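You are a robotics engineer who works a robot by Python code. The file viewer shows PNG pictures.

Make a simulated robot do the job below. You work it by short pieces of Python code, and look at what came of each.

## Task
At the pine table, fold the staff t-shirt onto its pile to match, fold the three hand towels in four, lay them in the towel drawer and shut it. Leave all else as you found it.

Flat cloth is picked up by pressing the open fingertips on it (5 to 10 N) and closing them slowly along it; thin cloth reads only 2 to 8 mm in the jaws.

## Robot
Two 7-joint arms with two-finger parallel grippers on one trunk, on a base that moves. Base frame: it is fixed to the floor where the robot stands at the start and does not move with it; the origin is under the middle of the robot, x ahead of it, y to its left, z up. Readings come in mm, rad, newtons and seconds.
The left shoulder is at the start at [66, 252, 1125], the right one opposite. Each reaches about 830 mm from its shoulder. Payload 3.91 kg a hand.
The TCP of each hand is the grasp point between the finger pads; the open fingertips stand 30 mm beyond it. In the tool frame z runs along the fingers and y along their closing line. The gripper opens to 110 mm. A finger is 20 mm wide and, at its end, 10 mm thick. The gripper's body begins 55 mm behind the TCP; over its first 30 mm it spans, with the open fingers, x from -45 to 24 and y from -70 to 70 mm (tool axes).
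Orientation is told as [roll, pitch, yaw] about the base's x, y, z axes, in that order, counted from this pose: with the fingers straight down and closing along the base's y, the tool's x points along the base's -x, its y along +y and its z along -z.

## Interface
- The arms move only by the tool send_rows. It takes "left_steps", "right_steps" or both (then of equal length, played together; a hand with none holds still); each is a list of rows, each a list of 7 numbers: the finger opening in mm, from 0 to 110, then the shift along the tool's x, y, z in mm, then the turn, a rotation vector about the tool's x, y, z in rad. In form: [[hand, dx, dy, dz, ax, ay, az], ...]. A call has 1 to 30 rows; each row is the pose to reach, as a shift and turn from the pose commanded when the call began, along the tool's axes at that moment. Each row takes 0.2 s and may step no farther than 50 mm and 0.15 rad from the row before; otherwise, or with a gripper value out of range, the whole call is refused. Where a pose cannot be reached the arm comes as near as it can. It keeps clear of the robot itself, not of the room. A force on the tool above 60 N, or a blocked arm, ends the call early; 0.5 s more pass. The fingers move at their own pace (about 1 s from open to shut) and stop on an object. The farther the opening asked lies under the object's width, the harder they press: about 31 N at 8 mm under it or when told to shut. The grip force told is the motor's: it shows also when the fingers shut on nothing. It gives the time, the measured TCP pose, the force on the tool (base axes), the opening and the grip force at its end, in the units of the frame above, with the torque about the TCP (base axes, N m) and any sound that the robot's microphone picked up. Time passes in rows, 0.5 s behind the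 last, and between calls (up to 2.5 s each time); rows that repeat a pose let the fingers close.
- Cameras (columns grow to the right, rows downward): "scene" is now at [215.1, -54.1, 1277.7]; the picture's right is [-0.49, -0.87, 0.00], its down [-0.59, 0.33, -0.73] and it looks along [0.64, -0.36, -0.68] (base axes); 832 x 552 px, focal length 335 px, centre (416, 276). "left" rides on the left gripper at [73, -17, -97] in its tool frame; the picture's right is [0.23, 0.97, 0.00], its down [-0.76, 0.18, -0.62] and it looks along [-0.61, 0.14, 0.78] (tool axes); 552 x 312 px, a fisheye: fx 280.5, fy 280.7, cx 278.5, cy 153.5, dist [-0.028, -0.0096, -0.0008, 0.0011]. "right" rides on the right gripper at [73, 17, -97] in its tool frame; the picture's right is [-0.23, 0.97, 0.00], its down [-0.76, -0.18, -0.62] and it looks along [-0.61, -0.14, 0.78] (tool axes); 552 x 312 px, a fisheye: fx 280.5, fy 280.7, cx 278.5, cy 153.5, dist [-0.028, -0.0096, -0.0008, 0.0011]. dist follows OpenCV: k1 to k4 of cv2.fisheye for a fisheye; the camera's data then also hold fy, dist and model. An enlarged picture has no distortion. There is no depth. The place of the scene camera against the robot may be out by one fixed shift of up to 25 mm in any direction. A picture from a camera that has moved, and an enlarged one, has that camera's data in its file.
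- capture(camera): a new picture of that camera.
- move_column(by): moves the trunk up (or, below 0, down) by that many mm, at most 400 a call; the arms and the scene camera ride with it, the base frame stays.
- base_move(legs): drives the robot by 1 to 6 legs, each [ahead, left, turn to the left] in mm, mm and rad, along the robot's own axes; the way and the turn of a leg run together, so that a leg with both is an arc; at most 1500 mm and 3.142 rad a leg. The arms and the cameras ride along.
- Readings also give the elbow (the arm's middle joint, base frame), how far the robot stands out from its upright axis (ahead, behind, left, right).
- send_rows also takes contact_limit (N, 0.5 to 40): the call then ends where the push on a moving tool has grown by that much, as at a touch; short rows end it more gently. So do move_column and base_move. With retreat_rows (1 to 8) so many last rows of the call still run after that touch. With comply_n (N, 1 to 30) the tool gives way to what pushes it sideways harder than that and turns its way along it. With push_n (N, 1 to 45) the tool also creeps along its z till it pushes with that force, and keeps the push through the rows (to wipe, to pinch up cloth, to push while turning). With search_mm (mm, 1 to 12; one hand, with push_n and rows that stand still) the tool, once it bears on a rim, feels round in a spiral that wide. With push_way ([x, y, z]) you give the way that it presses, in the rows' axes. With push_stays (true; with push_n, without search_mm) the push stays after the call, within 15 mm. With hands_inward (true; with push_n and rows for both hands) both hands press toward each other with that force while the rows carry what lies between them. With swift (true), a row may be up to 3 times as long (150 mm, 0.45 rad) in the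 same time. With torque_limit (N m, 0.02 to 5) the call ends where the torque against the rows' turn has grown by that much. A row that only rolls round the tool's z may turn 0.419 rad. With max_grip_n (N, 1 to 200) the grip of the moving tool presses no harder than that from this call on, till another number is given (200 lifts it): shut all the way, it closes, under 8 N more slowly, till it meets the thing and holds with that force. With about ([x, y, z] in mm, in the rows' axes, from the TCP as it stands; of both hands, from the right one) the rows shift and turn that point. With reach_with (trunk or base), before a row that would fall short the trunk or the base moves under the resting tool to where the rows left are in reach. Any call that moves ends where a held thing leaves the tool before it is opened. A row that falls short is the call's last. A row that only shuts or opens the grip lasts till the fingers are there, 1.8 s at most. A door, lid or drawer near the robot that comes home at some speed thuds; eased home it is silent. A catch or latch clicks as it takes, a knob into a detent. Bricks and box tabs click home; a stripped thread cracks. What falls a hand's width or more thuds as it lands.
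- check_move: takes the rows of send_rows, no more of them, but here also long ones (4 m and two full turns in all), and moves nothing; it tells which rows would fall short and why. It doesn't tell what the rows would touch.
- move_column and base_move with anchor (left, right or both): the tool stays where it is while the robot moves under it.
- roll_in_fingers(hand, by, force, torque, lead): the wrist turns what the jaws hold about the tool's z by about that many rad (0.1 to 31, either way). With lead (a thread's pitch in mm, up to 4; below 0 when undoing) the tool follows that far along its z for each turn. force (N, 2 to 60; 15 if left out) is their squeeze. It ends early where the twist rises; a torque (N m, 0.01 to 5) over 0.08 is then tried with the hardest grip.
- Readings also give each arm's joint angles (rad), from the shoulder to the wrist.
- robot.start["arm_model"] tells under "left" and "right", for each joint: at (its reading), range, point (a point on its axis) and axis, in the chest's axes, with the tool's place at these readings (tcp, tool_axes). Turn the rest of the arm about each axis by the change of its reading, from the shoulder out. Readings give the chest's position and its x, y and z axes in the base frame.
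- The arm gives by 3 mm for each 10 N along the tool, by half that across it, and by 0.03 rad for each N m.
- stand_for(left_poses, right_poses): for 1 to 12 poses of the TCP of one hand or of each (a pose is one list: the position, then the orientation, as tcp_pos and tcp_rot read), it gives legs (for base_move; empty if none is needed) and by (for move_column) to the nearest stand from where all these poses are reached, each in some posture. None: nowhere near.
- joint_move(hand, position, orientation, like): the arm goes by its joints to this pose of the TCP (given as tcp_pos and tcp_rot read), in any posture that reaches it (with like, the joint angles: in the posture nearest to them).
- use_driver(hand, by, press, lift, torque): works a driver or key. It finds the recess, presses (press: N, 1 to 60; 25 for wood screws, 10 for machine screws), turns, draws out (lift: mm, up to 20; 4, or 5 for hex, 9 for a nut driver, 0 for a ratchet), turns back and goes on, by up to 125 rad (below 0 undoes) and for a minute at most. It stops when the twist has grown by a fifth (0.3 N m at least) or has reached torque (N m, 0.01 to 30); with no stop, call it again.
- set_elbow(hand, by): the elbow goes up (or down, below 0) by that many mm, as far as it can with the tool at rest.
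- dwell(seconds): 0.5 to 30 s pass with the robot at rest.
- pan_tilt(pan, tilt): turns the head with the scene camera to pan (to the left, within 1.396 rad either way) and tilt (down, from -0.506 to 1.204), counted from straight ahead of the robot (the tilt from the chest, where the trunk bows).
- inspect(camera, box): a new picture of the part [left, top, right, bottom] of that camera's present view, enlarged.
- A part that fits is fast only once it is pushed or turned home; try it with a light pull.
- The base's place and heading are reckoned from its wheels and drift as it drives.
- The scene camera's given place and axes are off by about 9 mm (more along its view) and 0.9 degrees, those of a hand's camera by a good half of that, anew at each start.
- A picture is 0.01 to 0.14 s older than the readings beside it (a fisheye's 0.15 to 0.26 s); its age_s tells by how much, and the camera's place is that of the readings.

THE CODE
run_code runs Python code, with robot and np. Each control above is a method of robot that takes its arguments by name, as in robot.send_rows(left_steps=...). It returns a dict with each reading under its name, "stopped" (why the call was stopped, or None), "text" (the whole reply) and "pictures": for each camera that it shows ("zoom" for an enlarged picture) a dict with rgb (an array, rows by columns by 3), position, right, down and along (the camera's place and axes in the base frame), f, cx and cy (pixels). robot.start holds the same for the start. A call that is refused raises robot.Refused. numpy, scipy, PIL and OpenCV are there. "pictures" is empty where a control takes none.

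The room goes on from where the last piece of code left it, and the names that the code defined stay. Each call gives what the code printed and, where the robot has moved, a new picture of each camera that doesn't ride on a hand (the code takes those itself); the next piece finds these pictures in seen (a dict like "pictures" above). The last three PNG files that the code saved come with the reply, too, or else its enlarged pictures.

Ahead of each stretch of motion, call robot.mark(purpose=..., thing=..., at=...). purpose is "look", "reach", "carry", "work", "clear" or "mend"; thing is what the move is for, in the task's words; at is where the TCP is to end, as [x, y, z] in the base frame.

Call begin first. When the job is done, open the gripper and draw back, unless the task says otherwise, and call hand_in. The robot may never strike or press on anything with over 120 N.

Request:
begin()

```text
The code runs in /workdir/runs/start0.
time: 0.0
left_tcp_pos: [498.5, -40.5, 933.5]
left_tcp_rot: [0.009, -0.003, 0.004]
left_contact_force: [0.0, 0.0, 0.0]
left_wrist_torque: [0.0, 0.0, 0.0]
left_finger_gap: 110.0
left_finger_force: 0.2
left_joint angles: [1.958, 0.08, -1.45, 1.433, 1.454, -1.677, 1.344]
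left_elbow: [399.0, 249.1, 1097.0]
right_tcp_pos: [269.8, -371.8, 830.1]
right_tcp_rot: [0.003, 0.002, -0.003]
right_contact_force: [0.0, 0.0, 0.0]
right_wrist_torque: [0.0, 0.0, 0.0]
right_finger_gap: 110.0
right_finger_force: 0.0
right_joint angles: [-0.199, 1.311, 0.328, 2.501, 1.157, -1.517, 0.815]
right_elbow: [40.0, -576.0, 1048.0]
trunk travel left (down, up): [-389.0, 125.0]
robot x, y, heading: [0.7, 3.2, -0.002]
stands out: [540.0, 300.0, 320.0, 650.0]
chest position: [48.3, 0.2, 1134.8]
chest axes: [[0.8848, 0.0, -0.466], [0.0, 1.0, 0.0], [0.466, 0.0, 0.8848]]
head pan, tilt: [-0.511, 0.75]
at 0 s; pictures: scene
```

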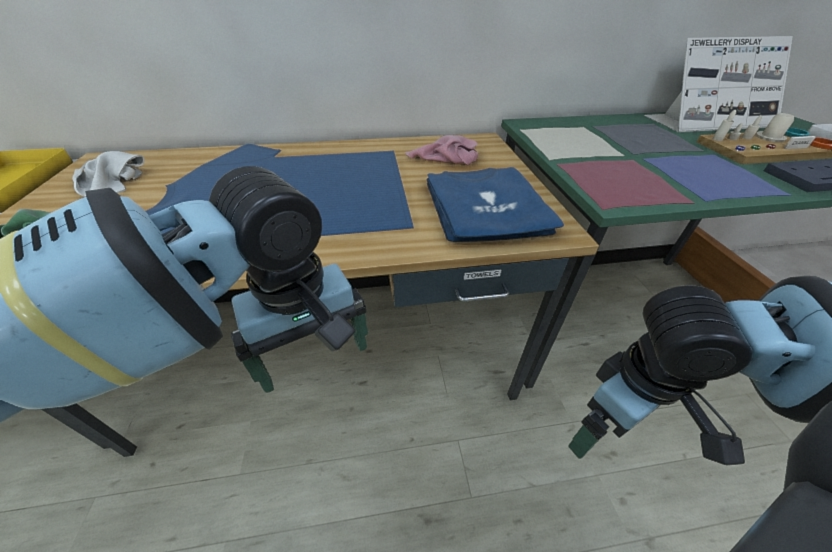

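```python
import json
s=robot.start
for k,v in s.items():
    if k not in('pictures','text'): print(k, v if k!='arm_model' else json.dumps(v,default=lambda o:np.array(o).tolist()))
p=s['pictures']['scene']
print({k:v for k,v in p.items() if k!='rgb'})
r=robot.inspect(camera='scene',box=[380,110,620,320])
r=robot.inspect(camera='scene',box=[0,110,420,330])
```

```text
stopped None
time 0.0
left_tcp_pos [498.5, -40.5, 933.5]
left_tcp_rot [0.009, -0.003, 0.004]
left_contact_force [0.0, 0.0, 0.0]
left_wrist_torque [0.0, 0.0, 0.0]
left_finger_gap 110.0
left_finger_force 0.2
left_joint angles [1.958, 0.08, -1.45, 1.433, 1.454, -1.677, 1.344]
left_elbow [399.0, 249.1, 1097.0]
right_tcp_pos [269.8, -371.8, 830.1]
right_tcp_rot [0.003, 0.002, -0.003]
right_contact_force [0.0, 0.0, 0.0]
right_wrist_torque [0.0, 0.0, 0.0]
right_finger_gap 110.0
right_finger_force 0.0
right_joint angles [-0.199, 1.311, 0.328, 2.501, 1.157, -1.517, 0.815]
right_elbow [40.0, -576.0, 1048.0]
trunk travel left (down, up) [-389.0, 125.0]
robot x, y, heading [0.7, 3.2, -0.002]
stands out [540.0, 300.0, 320.0, 650.0]
chest position [48.3, 0.2, 1134.8]
chest axes [[0.8848, 0.0, -0.466], [0.0, 1.0, 0.0], [0.466, 0.0, 0.8848]]
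head pan, tilt [-0.511, 0.75]
arm_model {"left": {"at": [1.95843, 0.08029, -1.44967, 1.43222, 1.45334, -1.67691, 1.3439], "range": [[-1.15192, 2.96706], [-0.40143, 2.56563], [-2.56563, 2.56563], [0.03491, 2.51327], [-2.86234, 2.86234], [-2.00713, 2.00713], [-3.00197, 3.00197]], "point": [[20.0, 182.0, 0.0], [20.0, 252.0, 0.0], [112.1, 260.0, 37.6], [328.0, 249.0, 129.7], [370.5, 160.2, 159.2], [402.9, -42.2, 199.5], [428.7, -41.7, 150.9]], "axis": [[0.0, -1.0, 0.0], [-0.378, 0.0, 0.9258], [-0.9228, -0.0801, -0.3768], [0.3842, -0.1205, -0.9153], [-0.1552, 0.9689, -0.1927], [-0.8588, -0.2287, -0.4584], [-0.469, -0.0088, 0.8832]], "slides": [false, false, false, false, false, false, false], "tcp": [492.1, -40.5, 31.7], "tool_axes": [[-0.8832, -0.0038, -0.4691], [-0.0075, 1.0, 0.006], [0.469, 0.0088, -0.8832]]}, "right": {"at": [-0.19862, 1.31022, 0.3283, 2.50141, 1.15663, -1.51704, 0.81559], "range": [[-1.15192, 2.96706], [-0.40143, 2.56563], [-2.56563, 2.56563], [0.03491, 2.51327], [-2.86234, 2.86234], [-2.00713, 2.00713], [-3.00197, 3.00197]], "point": [[20.0, -182.0, 0.0], [20.0, -252.0, 0.0], [14.9, -348.5, -25.2], [32.8, -576.1, -80.5], [117.8, -524.1, -55.3], [249.7, -372.6, 1.8], [275.3, -372.4, -46.9]], "axis": [[0.0, -1.0, 0.0], [-0.9803, 0.0, 0.1974], [-0.0509, -0.9662, -0.2526], [-0.1356, -0.2439, 0.9603], [0.6318, 0.7253, 0.2734], [0.6441, -0.6875, 0.3353], [0.4645, 0.0033, -0.8856]], "slides": [false, false, false, false, false, false, false], "tcp": [338.0, -371.9, -166.5], "tool_axes": [[-0.8856, 0.0028, -0.4645], [0.001, 1.0, 0.0042], [0.4645, 0.0033, -0.8856]]}}
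{'position': array([ 215.1,  -54.1, 1277.7]), 'right': array([-0.4892, -0.8722,  0.    ]), 'down': array([-0.5944,  0.3334, -0.7318]), 'along': array([ 0.6383, -0.358 , -0.6815]), 'f': 335.0, 'cx': 416.0, 'cy': 276.0, 'age_s': 0.077}
at 0 s; pictures: 002_zoom.png, 003_zoom.png
```

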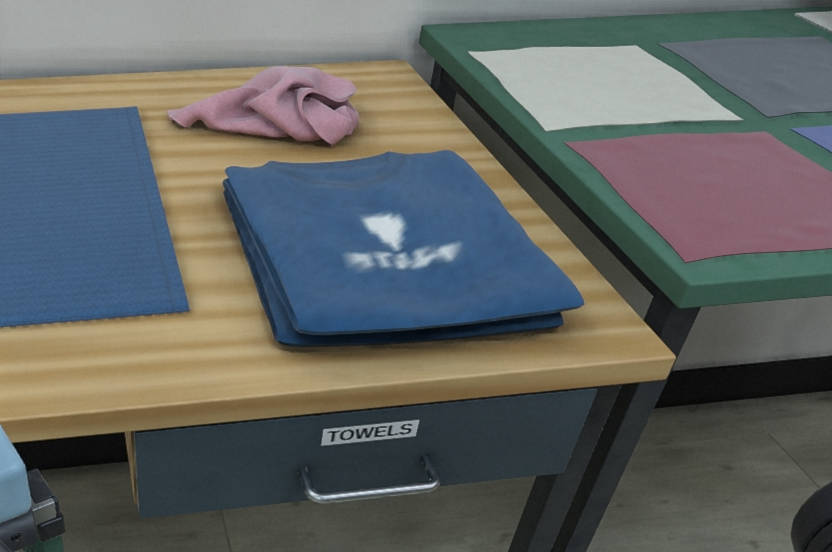

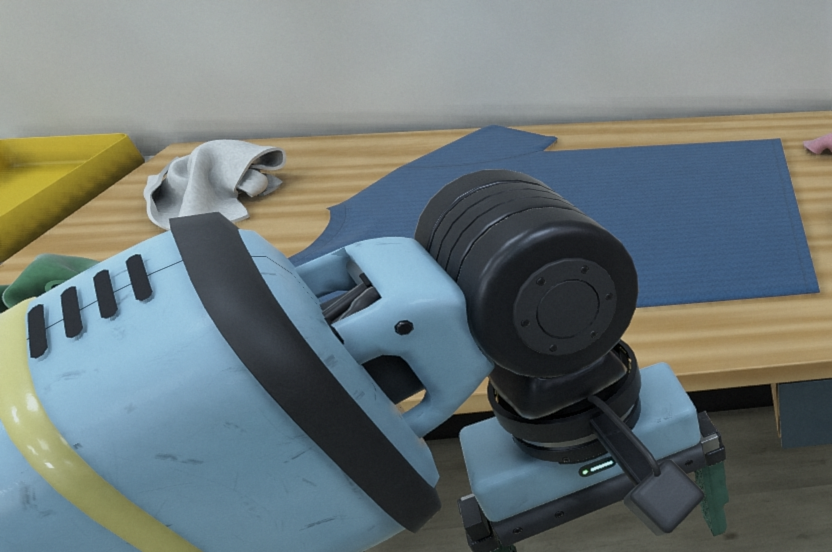

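```python
import cv2
from PIL import Image
def save(p,name,scale=1):
    im=Image.fromarray(p['rgb'] if isinstance(p,dict) else p)
    if scale!=1: im=im.resize((int(im.width*scale),int(im.height*scale)),Image.LANCZOS)
    im.save(name)
def ray(p,u,v):
    if p.get('model') and 'fish' in str(p.get('model')):
        K=np.array([[p['f'],0,p['cx']],[0,p.get('fy',p['f']),p['cy']],[0,0,1.]])
        x,y=cv2.fisheye.undistortPoints(np.array([[[u,v]]],float),K,np.array(p['dist'],float))[0,0]
    else:
        x=(u-p['cx'])/p['f']; y=(v-p['cy'])/p.get('fy',p['f'])
    d=np.array(p['along'])+x*np.array(p['right'])+y*np.array(p['down'])
    return d/np.linalg.norm(d)
def onz(p,u,v,z):
    d=ray(p,u,v); o=np.array(p['position'])
    return o+d*(z-o[2])/d[2]
def proj(p,P):
    P=np.atleast_2d(np.array(P,float))-np.array(p['position'])
    c=np.stack([P@np.array(p['right']),P@np.array(p['down']),P@np.array(p['along'])],-1)
    if p.get('model') and 'fish' in str(p.get('model')):
        r=np.hypot(c[:,0],c[:,1]); th=np.arctan2(r,c[:,2]); k=p['dist']
        td=th*(1+k[0]*th**2+k[1]*th**4+k[2]*th**6+k[3]*th**8)
        s=td/np.maximum(r,1e-9)
        return np.stack([p['cx']+p['f']*c[:,0]*s,p['cy']+p.get('fy',p['f'])*c[:,1]*s],-1)
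    return np.stack([p['cx']+p['f']*c[:,0]/c[:,2],p['cy']+p.get('fy',p['f'])*c[:,1]/c[:,2]],-1)
def tri(obs):
    A=np.zeros((3,3));b=np.zeros(3)
    for p,u,v in obs:
        d=ray(p,u,v);M=np.eye(3)-np.outer(d,d);A+=M;b+=M@np.array(p['position'])
    X=np.linalg.solve(A,b)
    return X,[np.linalg.norm(np.cross(X-np.array(p['position']),ray(p,u,v))) for p,u,v in obs]
def cap(c):
    r=robot.capture(camera=c); return r['pictures'][c]
S0=robot.start['pictures']['scene']
L0=cap('left');R0=cap('right')
print({k:v for k,v in L0.items() if k!='rgb'})
save(L0,'L0.png',1.5);save(R0,'R0.png',1.5)
robot.mark(purpose='look',thing='pine table',at=[498,-40,933])
r=robot.pan_tilt(pan=0.25,tilt=0.6)
print(r['text'])
```

```text
{'position': array([ 425. ,  -59.3, 1030.6]), 'right': array([-0.2306,  0.973 ,  0.0074]), 'down': array([0.7583, 0.1749, 0.6279]), 'along': array([ 0.6096,  0.1503, -0.7783]), 'f': 280.5, 'cx': 278.5, 'cy': 153.5, 'fy': 280.7, 'dist': array([-0.028 , -0.0096, -0.0008,  0.0011]), 'model': 'fisheye', 'age_s': 0.228}
time: 1.5
left_tcp_pos: [498.4, -40.5, 933.5]
left_tcp_rot: [0.009, -0.003, 0.004]
left_contact_force: [0.1, 0.0, 0.0]
left_wrist_torque: [0.0, 0.01, 0.0]
left_finger_gap: 110.0
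left_finger_force: 0.1
left_joint angles: [1.958, 0.08, -1.45, 1.433, 1.454, -1.677, 1.344]
left_elbow: [399.0, 249.1, 1097.0]
right_tcp_pos: [269.8, -371.8, 830.1]
right_tcp_rot: [0.003, 0.002, -0.003]
right_contact_force: [-0.2, 0.2, 0.0]
right_wrist_torque: [-0.02, -0.02, 0.0]
right_finger_gap: 110.0
right_finger_force: 0.0
right_joint angles: [-0.199, 1.311, 0.328, 2.501, 1.157, -1.517, 0.815]
right_elbow: [40.0, -576.0, 1048.0]
trunk travel left (down, up): [-389.0, 125.0]
robot x, y, heading: [0.7, 3.2, -0.002]
stands out: [540.0, 300.0, 320.0, 650.0]
chest position: [48.3, 0.2, 1134.8]
chest axes: [[0.8848, 0.0, -0.466], [0.0, 1.0, 0.0], [0.466, 0.0, 0.8848]]
head pan, tilt: [0.25, 0.599]
at 2 s; pictures: scene, L0.png, R0.png
```

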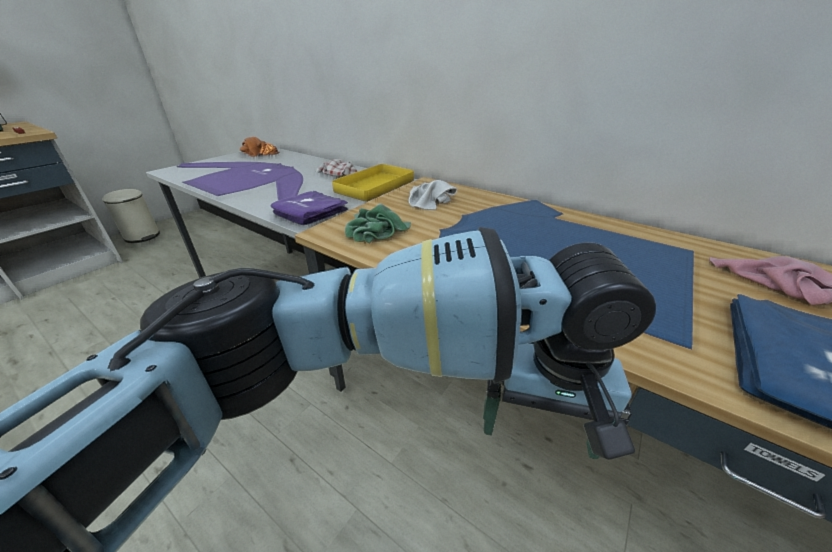

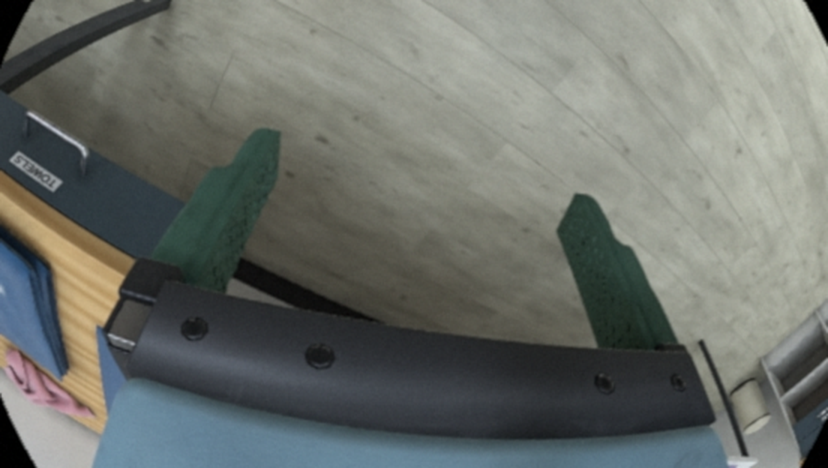

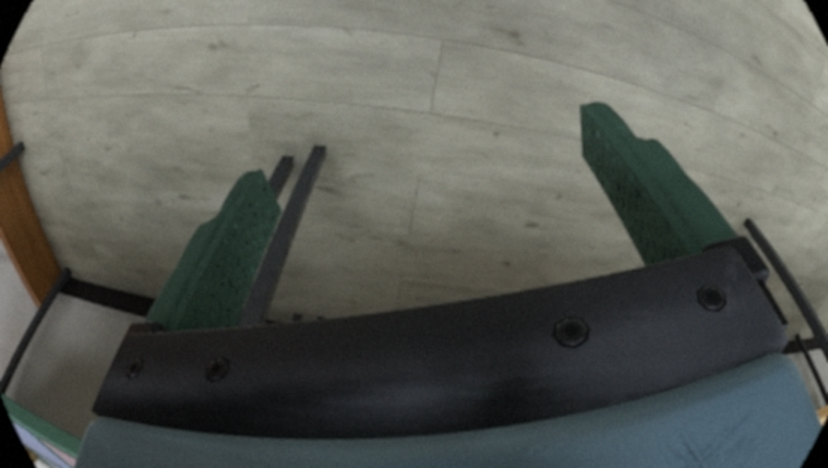

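```python
S1=seen['scene']
print({k:v for k,v in S1.items() if k!='rgb'})
print('leg foot',onz(S0,514,399,0),onz(S0,529,387,0),onz(S0,132,455,0), onz(S1,340,389,0))
# triangulate the handle ends
print(tri([(S0,459,298),(L0,85/1.5,152/1.5)]))
print(tri([(S0,506,294),(L0,30/1.5,113/1.5)]))
print(tri([(S0,463,274),(L0,62/1.5,183/1.5)]))
print(tri([(S0,447,240),(L0,45/1.5,262/1.5)]))
for z in (720,750,780):
    print(z)
    for n,(p,u,v) in dict(fr=(S0,598,247),br=(S0,497,134),bl=(S0,86,152),fl=(S1,296,237),bl1=(S1,416,178),f1=(S0,380,266),hem1=(S0,413,228),hem2=(S0,394,151),hem1b=(S1,692,348),hem2b=(S1,694,251)).items():
        print(n,onz(p,u,v,z).round())
robot.inspect(camera='scene',box=[280,140,580,320])
```

```text
{'position': array([ 234.5,   29.6, 1295.1]), 'right': array([ 0.2477, -0.9688,  0.    ]), 'down': array([-0.5463, -0.1397, -0.8259]), 'along': array([ 0.8001,  0.2046, -0.5639]), 'f': 335.0, 'cx': 416.0, 'cy': 276.0, 'age_s': 0.089}
leg foot [ 587.50619178 -713.98496883    0.        ] [ 5.97224525e+02 -8.03225468e+02  2.27373675e-13] [1091.20937453  612.50935767    0.        ] [1094.78392705  609.54427966    0.        ]
(array([ 705.76718022, -460.08744282,  621.27530496]), [np.float64(6.439578745032615), np.float64(6.439578745032407)])
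(array([ 651.91276995, -578.56540862,  623.38852069]), [np.float64(4.8271027002898945), np.float64(4.827102700289963)])
(array([ 749.54245085, -502.09515387,  650.34098637]), [np.float64(2.566876312652668), np.float64(2.5668763126526075)])
(array([ 779.06607652, -456.46356741,  767.75855206]), [np.float64(5.970532561603328), np.float64(5.970532561603238)])
720
fr [ 598. -831.  720.]
br [ 1375. -1121.   720.]
bl [2035.  459.  720.]
fl [1187.  728.  720.]
bl1 [1947.  468.  720.]
f1 [ 814. -286.  720.]
hem1 [ 919. -439.  720.]
hem2 [1433. -635.  720.]
hem1b [ 922. -454.  720.]
hem2b [1433. -645.  720.]
750
fr [ 577. -789.  750.]
br [ 1312. -1063.   750.]
bl [1937.  431.  750.]
fl [1138.  691.  750.]
bl1 [1858.  445.  750.]
f1 [ 782. -273.  750.]
hem1 [ 881. -418.  750.]
hem2 [1368. -603.  750.]
hem1b [ 886. -429.  750.]
hem2b [1370. -610.  750.]
780
fr [ 556. -747.  780.]
br [ 1250. -1006.   780.]
bl [1840.  404.  780.]
fl [1088.  655.  780.]
bl1 [1769.  422.  780.]
f1 [ 750. -261.  780.]
hem1 [ 843. -398.  780.]
hem2 [1302. -572.  780.]
hem1b [ 851. -404.  780.]
hem2b [1308. -574.  780.]
at 2 s; pictures: 008_zoom.png
```

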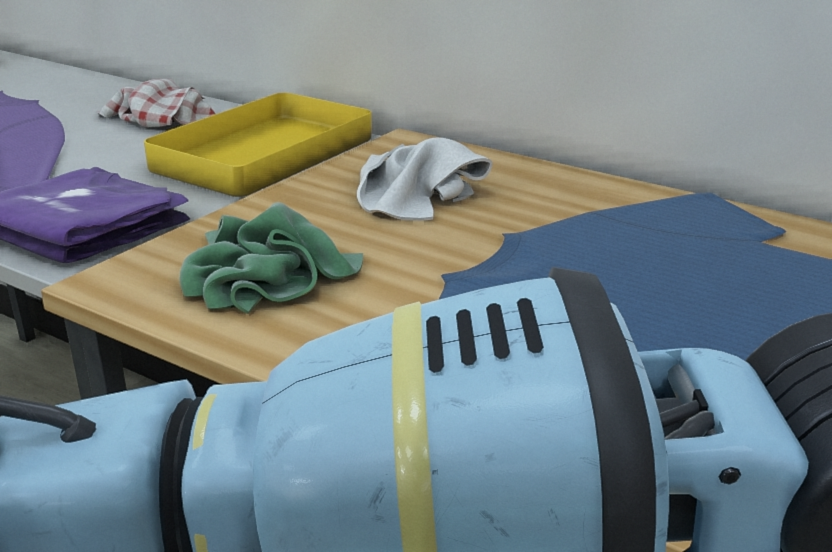

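```python
import time
from scipy.spatial.transform import Rotation as Rot, Slerp
R00=np.diag([-1.,1,-1])
def rpy2R(r): return Rot.from_euler('xyz',r).as_matrix()@R00
def R2rpy(R): return Rot.from_matrix(R@R00).as_euler('xyz')
TH=-0.362
def Rz(a): return Rot.from_euler('z',a).as_matrix()
def Ry(a): return Rot.from_euler('y',a).as_matrix()
def Rx(a): return Rot.from_euler('x',a).as_matrix()
ORG=np.array([0,0,0.])
def W(p): return Rz(TH)@np.array(p,float)+ORG
def T(p): return Rz(-TH)@(np.array(p,float)-ORG)
for n,(p,u,v,z) in dict(p1=(S0,447,240,755),p2=(S0,563,226,775),p3=(S0,515,168,775),p4=(S0,428,174,775),p5=(S0,455,235,775),sl=(S0,246,144,750),sl2=(S0,280,151,750),ap=(S0,275,156,750),c1=(S1,462,217,750),c2=(S1,440,231,750),g=(S1,378,235,750),w=(S1,432,203,750),pk=(S0,447,160,750)).items():
    print(n,T(onz(p,u,v,z)).round())
def pose(p,yaw=0,pitch=0,roll=0):
    return list(W(p))+[roll,pitch,yaw+TH]
for u in (1300,1500):
  for pit in (0,-0.5,-0.8):
    r=robot.stand_for(left_poses=[pose([u,550,780],0,pit)],right_poses=[pose([u,-60,780],0,pit)])
    print(u,pit,r['text'])
```

```text
p1 [ 899. -157.  755.]
p2 [ 887. -464.  775.]
p3 [1232. -464.  775.]
p4 [1233. -166.  775.]
p5 [ 890. -175.  775.]
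sl [1649.  500.  750.]
sl2 [1558.  355.  750.]
ap [1513.  367.  750.]
c1 [1298.  657.  750.]
c2 [1146.  664.  750.]
g [994. 826. 750.]
w [1350.  829.  750.]
pk [1383. -265.  750.]
1300 0 legs: [[750.0, 0.0, 0.0], [0.0, 0.0, -0.262]]
by: -100.0
1300 -0.5 legs: [[675.0, -150.0, 0.0], [0.0, 0.0, -0.262]]
by: -100.0
1300 -0.8 legs: [[675.0, 0.0, 0.0], [0.0, 0.0, -0.262]]
by: -100.0
1500 0 legs: None
by: None
1500 -0.5 legs: None
by: None
1500 -0.8 legs: None
by: None
at 2 s; pictures: scene
```

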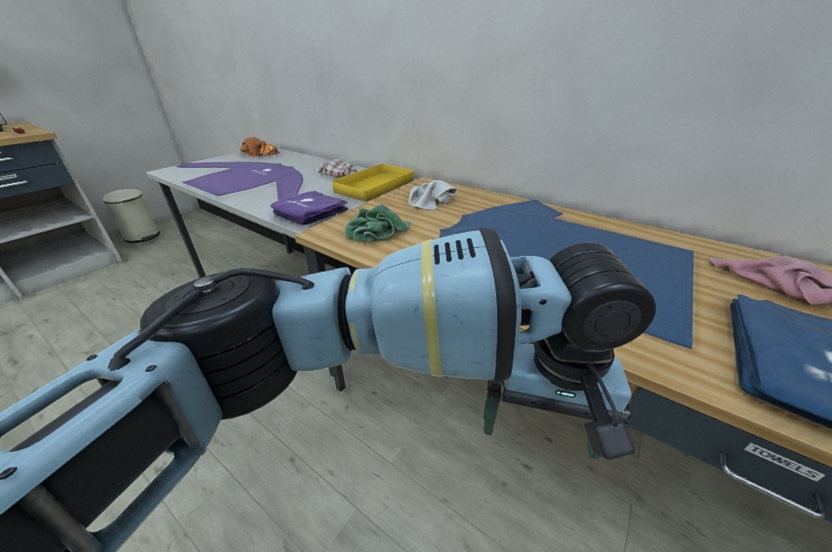

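```python
ST={}
CMD={}
def upd(r,keep=None):
    for k,v in r.items():
        if k not in('pictures','text'): ST[k]=v
    for h in('left','right'):
        if h+'_tcp_pos' in r:
            p=np.array(r[h+'_tcp_pos'],float);R=rpy2R(r[h+'_tcp_rot'])
            if keep and h in keep and np.linalg.norm(keep[h][0]-p)<3.5 and Rot.from_matrix(keep[h][1].T@R).magnitude()<0.02:
                CMD[h]=(keep[h][0].copy(),keep[h][1].copy())
            else: CMD[h]=(p,R)
    return r
GR={'left':110.,'right':110.}
upd(robot.start)
def show(r=None):
    r=r or ST
    print('t',r.get('time'),'stopped',r.get('stopped'), 'sound',[ (k,v) for k,v in r.items() if 'sound' in k or 'heard' in k])
    for h in('left','right'):
        R=Rz(-TH)@rpy2R(ST[h+'_tcp_rot'])
        print(h,'T',T(ST[h+'_tcp_pos']).round(1),'rpy',R2rpy(R).round(3),'F',(Rz(-TH)@np.array(ST[h+'_contact_force'])).round(1),'gap',ST[h+'_finger_gap'],'gf',ST[h+'_finger_force'],'elb',T(ST[h+'_elbow']).round(),'q',np.round(ST[h+'_joint angles'],2))
    b=ST['robot x, y, heading']
    print('base T',T([b[0],b[1],0]).round()[:2],'hd',round(b[2]-TH,3),'chest',T(ST['chest position']).round(),'bow',round(float(np.arcsin(-ST['chest axes'][0][2])),3),'out',ST['stands out'],'travel',ST['trunk travel left (down, up)'])
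def rows_from(h,poses):
    p0,R0_=CMD[h]; out=[]
    for p,R,g in poses:
        d=R0_.T@(p-p0); a=Rot.from_matrix(R0_.T@R).as_rotvec()
        out.append([float(np.clip(g,0,110))]+[float(x) for x in d]+[float(x) for x in a])
    return out
def TR(yaw=0,pitch=0,roll=0):
    # world rotation from table-frame angles: roll, pitch about table axes after own spin
    return Rz(TH)@Rx(roll)@Ry(pitch)@Rz(yaw)@R00
from scipy.interpolate import PchipInterpolator
def path(h,wps,n,ease=True,ts=None):
    # wps: list of (p_world,R_world,g); smooth path through them in n rows
    P=np.array([CMD[h][0]]+[w[0] for w in wps]);Rs=Rot.from_matrix([CMD[h][1]]+[w[1] for w in wps]);G=np.array([GR[h]]+[w[2] for w in wps],float)
    if ts is None:
        seg=np.maximum(np.linalg.norm(np.diff(P,axis=0),axis=1),[ (Rs[i].inv()*Rs[i+1]).magnitude()*330 for i in range(len(wps))])+1e-3
        t=np.r_[0,np.cumsum(seg)];t/=t[-1]
    else: t=np.r_[0,ts]/ts[-1]
    s=np.arange(1,n+1)/n
    if ease: s=0.5*s+0.5*(1-np.cos(np.pi*s))/2
    s=np.clip(s,0,1)
    f=PchipInterpolator(t,P) if len(P)>2 else (lambda x:P[0]+np.outer(x,P[1]-P[0]))
    pp=f(s);rr=Slerp(t,Rs)(s).as_matrix();gg=np.interp(s,t,G)
    return [(pp[i],rr[i],gg[i]) for i in range(n)]
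def maxstep(h,poses):
    p,R=CMD[h];m=0;a=0
    for q,Q,g in poses:
        m=max(m,np.linalg.norm(q-p));a=max(a,Rot.from_matrix(R.T@Q).magnitude());p,R=q,Q
    return m,a
def plan(L=None,R=None,vmax=45,amax=0.135,nmin=2,ease=True,ts=None):
    for n in range(nmin,200):
        o={}
        if L: o['left']=path('left',L,n,ease,ts)
        if R: o['right']=path('right',R,n,ease,ts)
        if all(maxstep(h,o[h])[0]<=vmax and maxstep(h,o[h])[1]<=amax for h in o): return o
def check(o):
    n=len(next(iter(o.values())))
    idx=list(range(n)) if n<=30 else list(np.linspace(0,n-1,30).round().astype(int))
    r=robot.check_move(**{h+'_steps':rows_from(h,[o[h][i] for i in idx]) for h in o})
    print(n,'rows:',r['text']);return r
def run(o,quiet=False,**kw):
    n=len(next(iter(o.values())));i=0
    k=int(np.ceil(n/30));sz=int(np.ceil(n/k))
    while i<n:
        part={h:o[h][i:i+sz] for h in o};i+=sz
        r=robot.send_rows(**{h+'_steps':rows_from(h,part[h]) for h in part},**kw)
        keep=dict(CMD)
        for h in part:
            keep[h]=part[h][-1][:2];GR[h]=part[h][-1][2]
        if r.get('stopped') or kw.get('push_n') or kw.get('comply_n'):
            for h in part: keep.pop(h)
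        upd(r,keep)
        if r.get('stopped'): break
    if not quiet: show(r)
    return r
o=plan(L=[(np.array([420,180,940.]),rpy2R([0,0,0]),110),(np.array([300,380,920.]),rpy2R([0,0,0]),110)],R=[(np.array([300,-380,920.]),rpy2R([0,0,0]),110)])
check(o)
```

```text
14 rows: every row is in reach
at 2 s; pictures: scene
```

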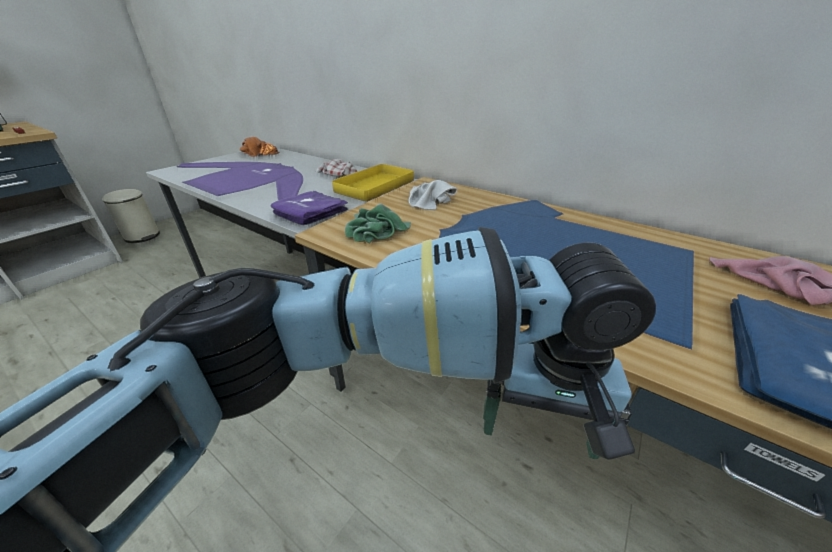

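```python
def leg_to(u,v,hd=0):
    b=ST['robot x, y, heading'];tgt=W([u,v,0])
    d=Rz(-b[2])@(tgt-np.array([b[0],b[1],0]));th=hd+TH-b[2]
    if abs(th)<1e-4: return [float(d[0]),float(d[1]),0.]
    V=np.array([[np.sin(th),-(1-np.cos(th))],[1-np.cos(th),np.sin(th)]])/th
    w=np.linalg.solve(V,d[:2]);return [float(w[0]),float(w[1]),float(th)]
robot.mark(purpose='reach',thing='staff t-shirt',at=[300,380,920])
run(o)
robot.mark(purpose='reach',thing='staff t-shirt',at=list(W([720,660,920])))
lg=leg_to(420,280);print(lg)
r=upd(robot.base_move(legs=[lg]));show(r)
r=upd(robot.pan_tilt(pan=0,tilt=0.85));show(r)
```

```text
t 4.8 stopped None sound []
left T [145.7 462.  919.6] rpy [-0.002  0.     0.364] F [0.3 0.3 0.1] gap 110.0 gf 0.0 elb [-142.  573. 1131.] q [ 1.75  1.65 -1.34  2.48  1.53 -1.5   0.83]
right T [ 414.7 -249.4  919.9] rpy [-0.002 -0.002  0.36 ] F [0. 0. 0.] gap 110.0 gf 0.0 elb [ 271. -521. 1079.] q [-0.04  1.41  0.53  2.48  1.48 -1.68  0.82]
base T [-0.  3.] hd 0.36 chest [  45.   17. 1135.] bow 0.485 out [350.0, 300.0, 660.0, 660.0] travel [-389.0, 125.0]
[465.74433124748475, 198.0778565554299, -0.36]
t 8.0 stopped None sound []
left T [718.6 660.4 919.7] rpy [-0.002  0.     0.006] F [ 0.4 -0.1  0.1] gap 110.0 gf 0.0 elb [ 489.  866. 1131.] q [ 1.75  1.65 -1.34  2.48  1.53 -1.51  0.83]
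right T [720.9 -99.8 919.7] rpy [-0.002 -0.002  0.001] F [-0.1 -0.   0. ] gap 110.0 gf 0.1 elb [ 490. -303. 1079.] q [-0.04  1.41  0.53  2.48  1.48 -1.68  0.82]
base T [420. 278.] hd -0.004 chest [ 468.  280. 1134.] bow 0.486 out [360.0, 300.0, 660.0, 660.0] travel [-389.0, 125.0]
t 9.2 stopped None sound []
left T [718.6 660.6 919.8] rpy [-0.002  0.     0.006] F [-0.1 -0.3  0.1] gap 110.0 gf 0.0 elb [ 489.  866. 1131.] q [ 1.75  1.65 -1.34  2.48  1.53 -1.51  0.83]
right T [720.7 -99.6 919.8] rpy [-0.002 -0.002  0.001] F [0. 0. 0.] gap 110.0 gf 0.0 elb [ 491. -303. 1079.] q [-0.04  1.41  0.53  2.48  1.48 -1.68  0.82]
base T [420. 278.] hd -0.004 chest [ 468.  280. 1134.] bow 0.485 out [350.0, 300.0, 660.0, 660.0] travel [-389.0, 125.0]
at 9 s; pictures: scene
```

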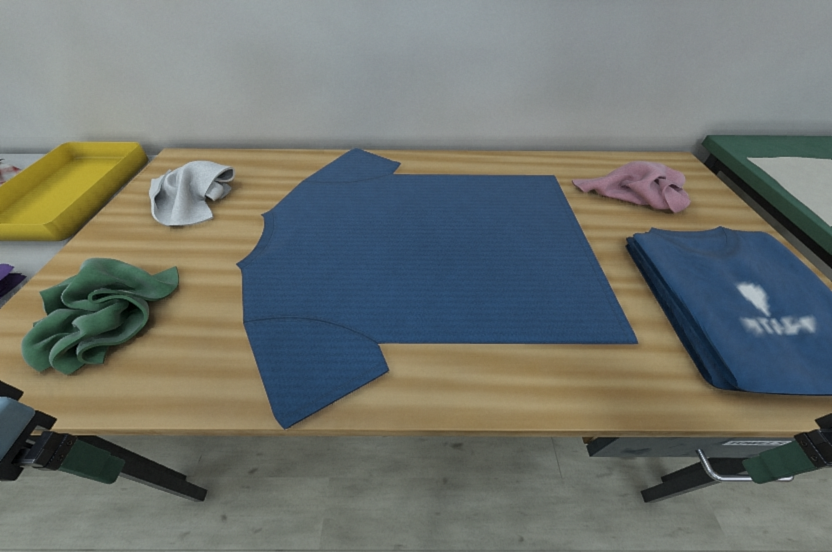

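```python
S2=seen['scene']
print({k:v for k,v in S2.items() if k!='rgb'})
for n,obs in dict(hem1=[(S0,413,228),(S2,637.5,343.5)],hem2=[(S0,394,151),(S2,555,175.5)],sl=[(S0,246,144),(S2,356,149)],c=[(S1,440,231),(S2,237,264)],c2=[(S1,462,217),(S2,262,215)],br=[(S0,497,134),(S2,690,152)]).items():
    X,e=tri(obs);print(n,T(X).round(),np.round(e,1))
def mosaic(u0,u1,v0,v1,z,res=1.0,zoom=3,name='ortho.png',grid=True,marks=None,cam='scene'):
    base=cap(cam)
    us=np.arange(u1,u0,-res);vs=np.arange(v1,v0,-res)
    VV,UU=np.meshgrid(vs,us)
    P=(Rz(TH)@np.stack([UU.ravel(),VV.ravel(),np.full(UU.size,z)])).T+ORG
    uv=proj(base,P);H,Wd=base['rgb'].shape[:2]
    ok=(uv[:,0]>=0)&(uv[:,0]<Wd)&(uv[:,1]>=0)&(uv[:,1]<H)
    m=(uv-0.5).reshape(UU.shape+(2,)).astype(np.float32)
    out=cv2.remap(base['rgb'],m[...,0],m[...,1],cv2.INTER_CUBIC)
    if zoom>1:
        x0,y0=uv[ok].min(0);x1,y1=uv[ok].max(0);w=Wd/zoom;h=H/zoom
        nx=int(np.ceil((x1-x0)/(w*0.92)));ny=int(np.ceil((y1-y0)/(h*0.92)))
        for i in range(nx):
            for j in range(ny):
                cx=x0+(i+.5)*(x1-x0)/nx;cy=y0+(j+.5)*(y1-y0)/ny
                cx=np.clip(cx,w/2,Wd-w/2);cy=np.clip(cy,h/2,H-h/2)
                if not (ok&(abs(uv[:,0]-cx)<w/2)&(abs(uv[:,1]-cy)<h/2)).any(): continue
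                q=robot.inspect(camera=cam,box=[int(cx-w/2),int(cy-h/2),int(cx+w/2),int(cy+h/2)])['pictures']['zoom']
                mm=(proj(q,P)-0.5).reshape(UU.shape+(2,)).astype(np.float32);hh,ww=q['rgb'].shape[:2]
                k=(mm[...,0]>1)&(mm[...,0]<ww-2)&(mm[...,1]>1)&(mm[...,1]<hh-2)
                t=cv2.remap(q['rgb'],mm[...,0],mm[...,1],cv2.INTER_LINEAR);out[k]=t[k]
    raw=out.copy()
    if grid: out=gridon(out,u0,u1,v0,v1,res,marks)
    if name: save(out,name)
    return dict(rgb=raw,u0=u0,u1=u1,v0=v0,v1=v1,res=res,base=base)
def gridon(out,u0,u1,v0,v1,res,marks=None,step=100):
    out=out.copy();ov=out.copy()
    for u in range(int(np.ceil(u0/step))*step,int(u1),step):
        y=int(round((u1-u)/res));cv2.line(ov,(0,y),(out.shape[1],y),(255,255,255),1)
    for v in range(int(np.ceil(v0/step))*step,int(v1),step):
        x=int(round((v1-v)/res));cv2.line(ov,(x,0),(x,out.shape[0]),(255,255,255),1)
    out=cv2.addWeighted(ov,0.3,out,0.7,0)
    for u in range(int(np.ceil(u0/step))*step,int(u1),step):
        cv2.putText(out,str(u),(2,int(round((u1-u)/res))-2),cv2.FONT_HERSHEY_SIMPLEX,0.45,(255,0,0),1,cv2.LINE_AA)
    for v in range(int(np.ceil(v0/step))*step,int(v1),step):
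        cv2.putText(out,str(v),(int(round((v1-v)/res))+2,12),cv2.FONT_HERSHEY_SIMPLEX,0.45,(255,0,0),1,cv2.LINE_AA)
    for (u,v) in (marks or []): cv2.circle(out,(int(round((v1-v)/res)),int(round((u1-u)/res))),4,(255,0,0),1)
    return out
t0=time.time()
M=mosaic(750,1700,-600,1120,750,res=1.1,zoom=2.5)
print(time.time()-t0)
```

```text
{'position': array([ 699.3,   34.8, 1266.7]), 'right': array([-0.3514, -0.9362,  0.    ]), 'down': array([-0.7036,  0.2641, -0.6597]), 'along': array([ 0.6176, -0.2318, -0.7515]), 'f': 335.0, 'cx': 416.0, 'cy': 276.0, 'age_s': 0.091}
hem1 [914. -72. 792.] [1.6 1.6]
hem2 [1403.  -73.  789.] [2. 2.]
sl [1504.  449.  806.] [3.2 3.2]
c [1105.  641.  774.] [1.6 1.6]
c2 [1283.  651.  758.] [1.5 1.5]
br [1554. -510.  772.] [2.7 2.7]
5.1944990158081055
at 9 s; pictures: ortho.png
```

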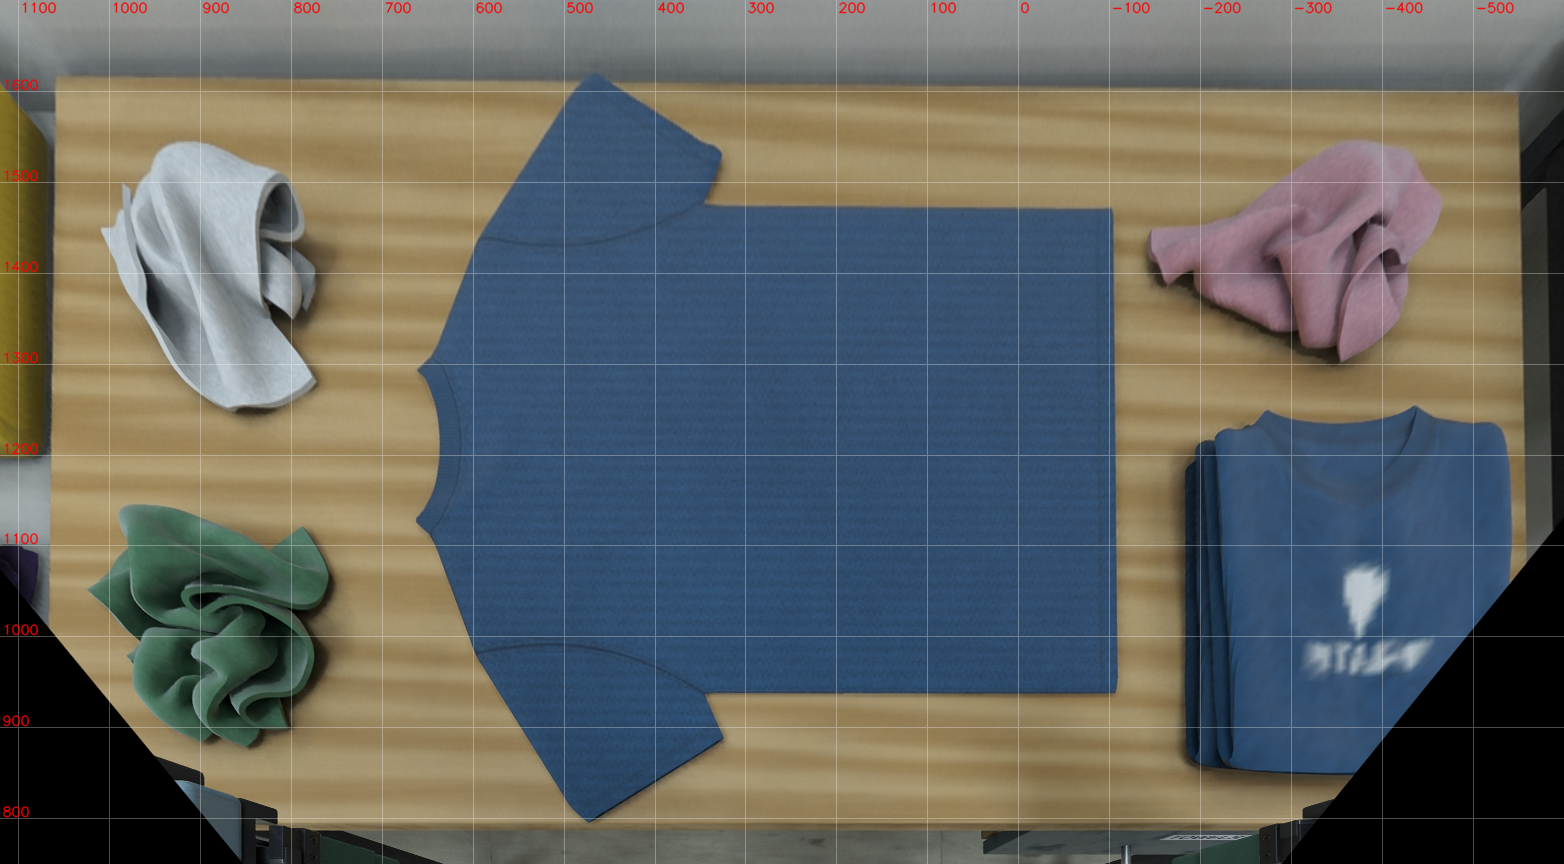

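```python
for u in (1300,1350,1400,1450,1560):
  for pit in (0,-0.5):
    r=robot.stand_for(left_poses=[pose([u,470,800],0,pit)],right_poses=[pose([u,-60,800],0,pit)])
    print(u,pit,r['text'].replace('\n',' '))
robot.inspect(camera='scene',box=[600,215,832,410])
robot.inspect(camera='scene',box=[0,370,200,520])
robot.inspect(camera='scene',box=[632,390,832,520])
```

```text
1300 0 legs: [[300.0, 0.0, 0.0]] by: -100.0
1300 -0.5 legs: [[225.0, 0.0, 0.0]] by: -100.0
1350 0 legs: [[300.0, -75.0, 0.0]] by: -100.0
1350 -0.5 legs: [[300.0, 0.0, 0.0]] by: 0.0
1400 0 legs: [[300.0, -75.0, 0.0]] by: -100.0
1400 -0.5 legs: [[300.0, -75.0, 0.0]] by: -100.0
1450 0 legs: None by: None
1450 -0.5 legs: [[300.0, -75.0, 0.0]] by: -100.0
1560 0 legs: None by: None
1560 -0.5 legs: None by: None
at 9 s; pictures: scene, 039_zoom.png, 040_zoom.png, 041_zoom.png
```

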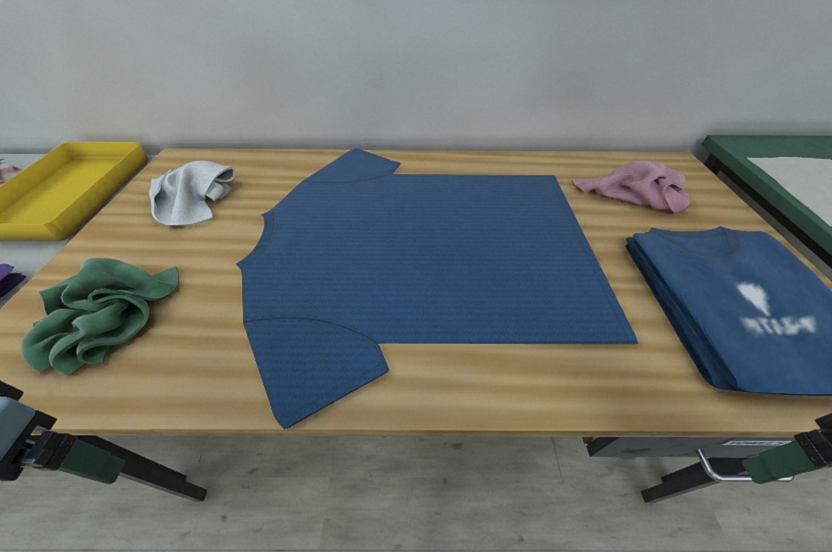

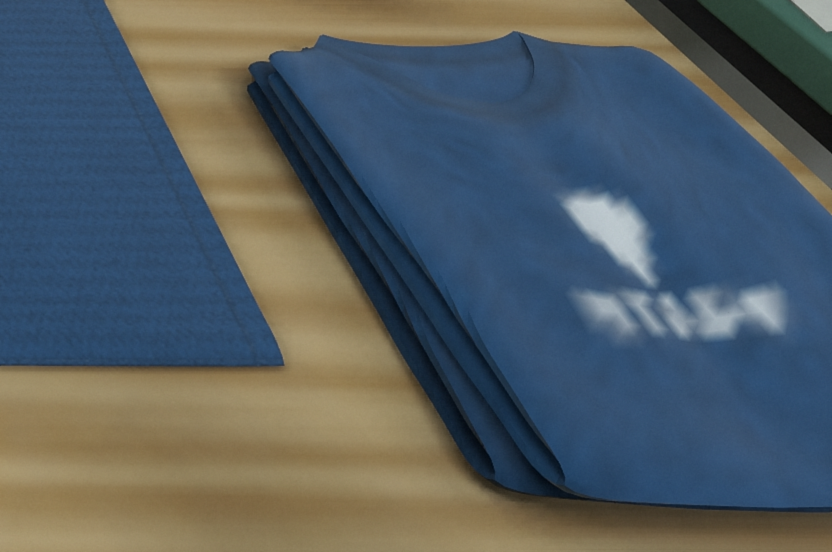

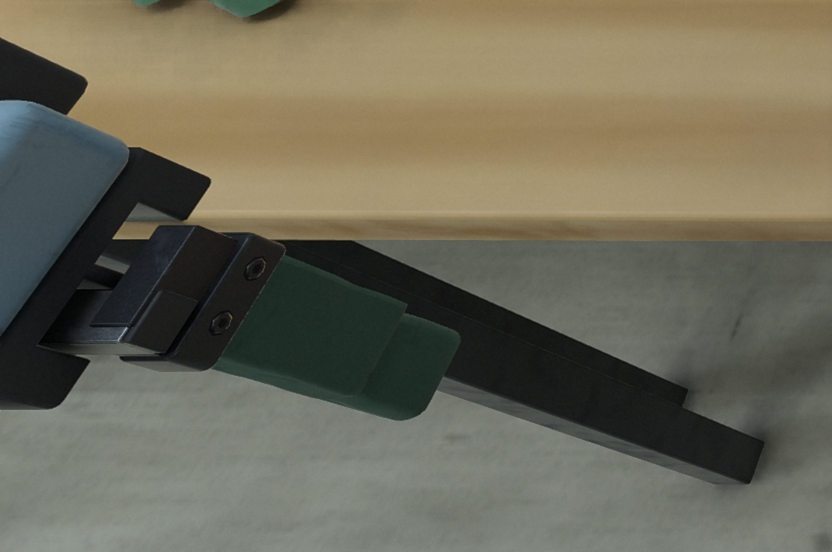

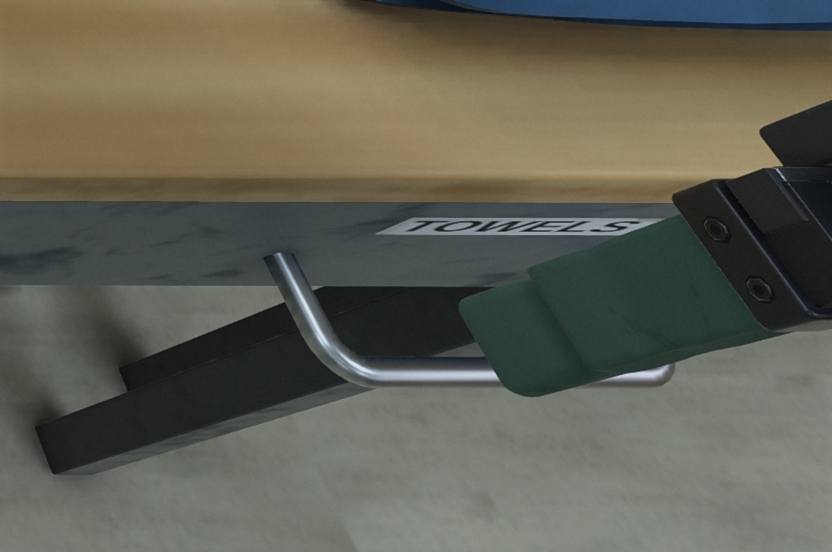

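```python
ZL=robot.inspect(camera='scene',box=[0,370,200,520])['pictures']['zoom']
ZR=robot.inspect(camera='scene',box=[632,390,832,520])['pictures']['zoom']
def toolpt(h,pt,st=None):
    st=st or ST
    return np.array(st[h+'_tcp_pos'])+rpy2R(st[h+'_tcp_rot'])@np.array(pt,float)
print(proj(ZL,toolpt('left',[0,-65,30])),proj(ZR,toolpt('right',[0,65,30])), ZL['f'])
st0=robot.start
print(proj(S0,[toolpt('left',[0,60,30],st0),toolpt('left',[0,-60,30],st0),toolpt('right',[0,60,30],st0)]))
def crop(p,pts,r=20,s=8):
    ims=[]
    for (x,y) in pts:
        x=int(x);y=int(y)
        a=np.pad(p['rgb'],((r,r),(r,r),(0,0)))[y:y+2*r,x:x+2*r]
        a=cv2.resize(a,None,fx=s,fy=s,interpolation=cv2.INTER_CUBIC)
        cv2.drawMarker(a,(r*s,r*s),(255,0,0),cv2.MARKER_CROSS,14,1)
        cv2.putText(a,f'{x},{y}',(3,14),cv2.FONT_HERSHEY_SIMPLEX,0.5,(255,255,0),1)
        ims.append(a)
    return np.hstack(ims)
a=crop(S0,[(270,391),(363,350),(577,456),(413,228),(394,151),(514,399),(132,455)],r=14)
b=crop(S0,[(497,134),(598,247),(86,152),(246,144),(275,156),(529,387),(280,151)],r=14)
c=crop(S1,[(488,434),(692,348),(694,251),(296,237),(416,178),(340,389),(440,231)],r=14)
d=crop(S2,[(637,343),(555,175),(690,152),(163,149),(356,149),(394,174),(237,264)],r=14)
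save(np.vstack([a,b,c,d]),'crops.png')
```

```text
[[370.52192075 352.74365315]] [[412.79882458 322.22461256]] 1232.8
[[249.73559402 382.24039735]
 [343.10710717 342.70794692]
 [562.46374219 446.91535886]]
at 9 s; pictures: crops.png
```

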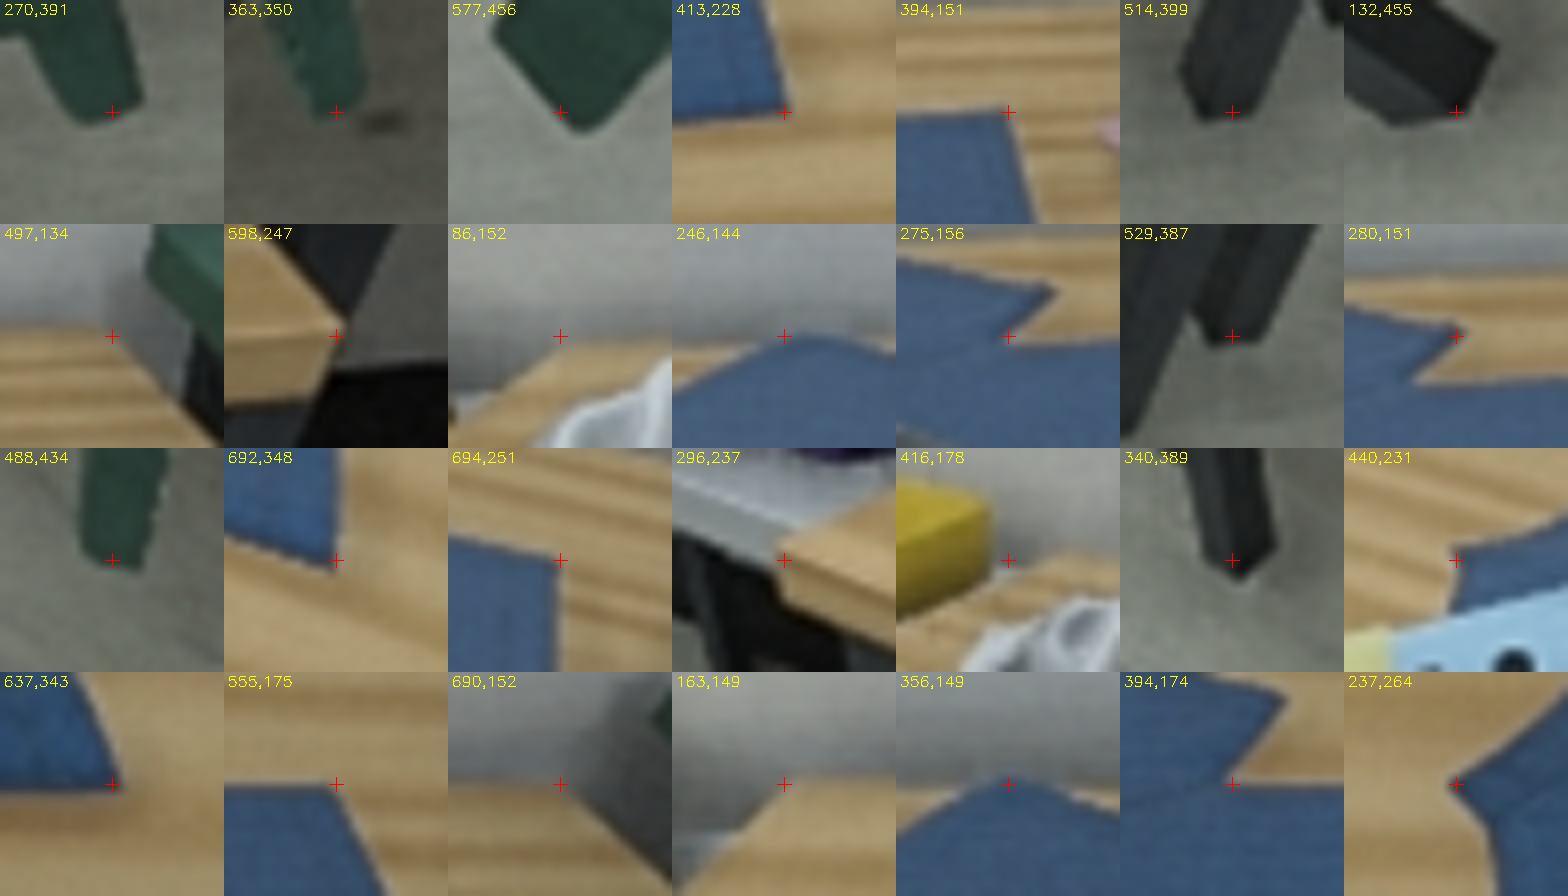

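```python
from scipy.optimize import least_squares
def corr(p,x,hd):
    q=dict(p);C=np.stack([p['right'],p['down'],p['along']],1)
    C2=C@Rot.from_rotvec(x[0:3]).as_matrix()
    q['right'],q['down'],q['along']=C2.T
    q['position']=np.array(p['position'])+C@x[3:6]+Rz(hd)@x[6:9]
    return q
H0=-0.002;H2=ST['robot x, y, heading'][2]
KN=[(S0,H0,toolpt('left',[0,60,30],st0),(270,392),1.5),(S0,H0,toolpt('left',[0,-60,30],st0),(363.3,350.2),1.5),(S0,H0,toolpt('right',[0,65,30],st0),(574.3,452.5),2),
    (S1,H0,toolpt('left',[0,60,30],st0),(488,434),1.5),(ZL,H2,toolpt('left',[0,-65,30]),(441,378),7),(ZR,H2,toolpt('right',[0,65,30]),(480,352),7)]
TP={'hem1':[(S0,413.6,227.8),(S1,691.5,349.5),(S2,638.5,343.8)],'hem2':[(S0,393.8,150.7),(S1,694,251),(S2,554.6,175.2)],
 'br':[(S0,496.5,133.2),(S2,690,152)],'bl':[(S0,86,152.8),(S2,163,148.3)],'sl':[(S0,281.3,150.3),(S2,401,163.3)],'ap':[(S0,274.3,157),(S2,393,174)],'col':[(S1,439.8,229.8),(S2,236.5,264)]}
FP={'fr':[(S0,511.8,396.7),(ZR,64,450)],'fl':[(S0,130.5,451.8),(S1,341,388),(ZL,738,462)]}
def isS2(p): return p is S2 or p is ZL or p is ZR
def res(x):
    out=list(x[0:3]/0.012)+list(x[3:6]/7)+list(x[6:9]/15)+[x[10]/4,x[11]/4,x[12]/0.005]
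    def cam(p):
        q=corr(p,x,H2 if isS2(p) else H0)
        if isS2(p):
            Rr=Rz(x[12]);c=W([420,278,0])
            q['position']=Rr@(q['position']-c)+c+np.array([x[10],x[11],0])
            for k in('right','down','along'): q[k]=Rr@q[k]
        return q
    for p,hd,P,uv,sg in KN: out+=list((proj(corr(p,x,hd),P)[0]-uv)/sg)
    i=13
    for D,z in((TP,x[9]),(FP,0)):
        for n,obs in D.items():
            P=[x[i],x[i+1],z];i+=2
            for p,u,v in obs: out+=list((proj(cam(p),P)[0]-[u,v])/(0.6*p['f']/335))
    return np.array(out)
x0=[0]*9+[760,0,0,0]
for D,z in((TP,760),(FP,0)):
    for n,obs in D.items(): x0+=list(onz(*obs[0],z)[:2])
sol=least_squares(res,np.array(x0,float),x_scale='jac')
cov=np.linalg.inv(sol.jac.T@sol.jac)
print(sol.x[:13].round(4),np.sqrt(np.diag(cov))[:13].round(4));print(sol.fun.round(1))
i=13
for D in(TP,FP):
    for n in D: print(n,T([sol.x[i],sol.x[i+1],0]).round());i+=2
```

```text
[ 1.120000e-02  7.400000e-03 -2.000000e-03 -1.285050e+01  1.212390e+01
  4.957800e+00  8.875900e+00  1.059050e+01  2.152040e+01  8.068465e+02
  3.365000e-01  3.856400e+00 -1.300000e-03] [2.2000e-03 2.6000e-03 2.1000e-03 2.4171e+00 4.3366e+00 3.4798e+00
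 1.8849e+00 2.2144e+00 4.8725e+00 2.7272e+00 1.8730e+00 1.6623e+00
 1.6000e-03]
[ 0.9  0.6 -0.2 -1.8  1.7  0.7  0.6  0.7  1.4  0.1  1.  -0.3  0.3 -2.1
 -1.7 -0.5 -0.1  0.9  0.3 -2.   1.1  2.4 -0.7  1.7  0.1  0.6  0.3 -0.4
 -0.2  0.   0.7 -0.   0.1  0.2 -0.6  0.1 -1.1 -0.8  0.8  0.1 -0.2 -0.1
  0.2  0.1  0.6  0.5 -0.5 -0.2 -0.3 -0.   0.2 -0.   0.   0.  -0.  -0.
  0.4  0.1 -0.3 -0.  -0.4 -0.2  0.3  0.1  0.1  0.2]
hem1 [921. -53.   0.]
hem2 [1418.  -56.    0.]
br [1544. -481.    0.]
bl [1548. 1019.    0.]
sl [1474.  344.    0.]
ap [1420.  362.    0.]
col [1095.  651.    0.]
fr [ 835. -449.    0.]
fl [839. 990.   0.]
at 9 s; pictures: none, as the robot has not moved
```

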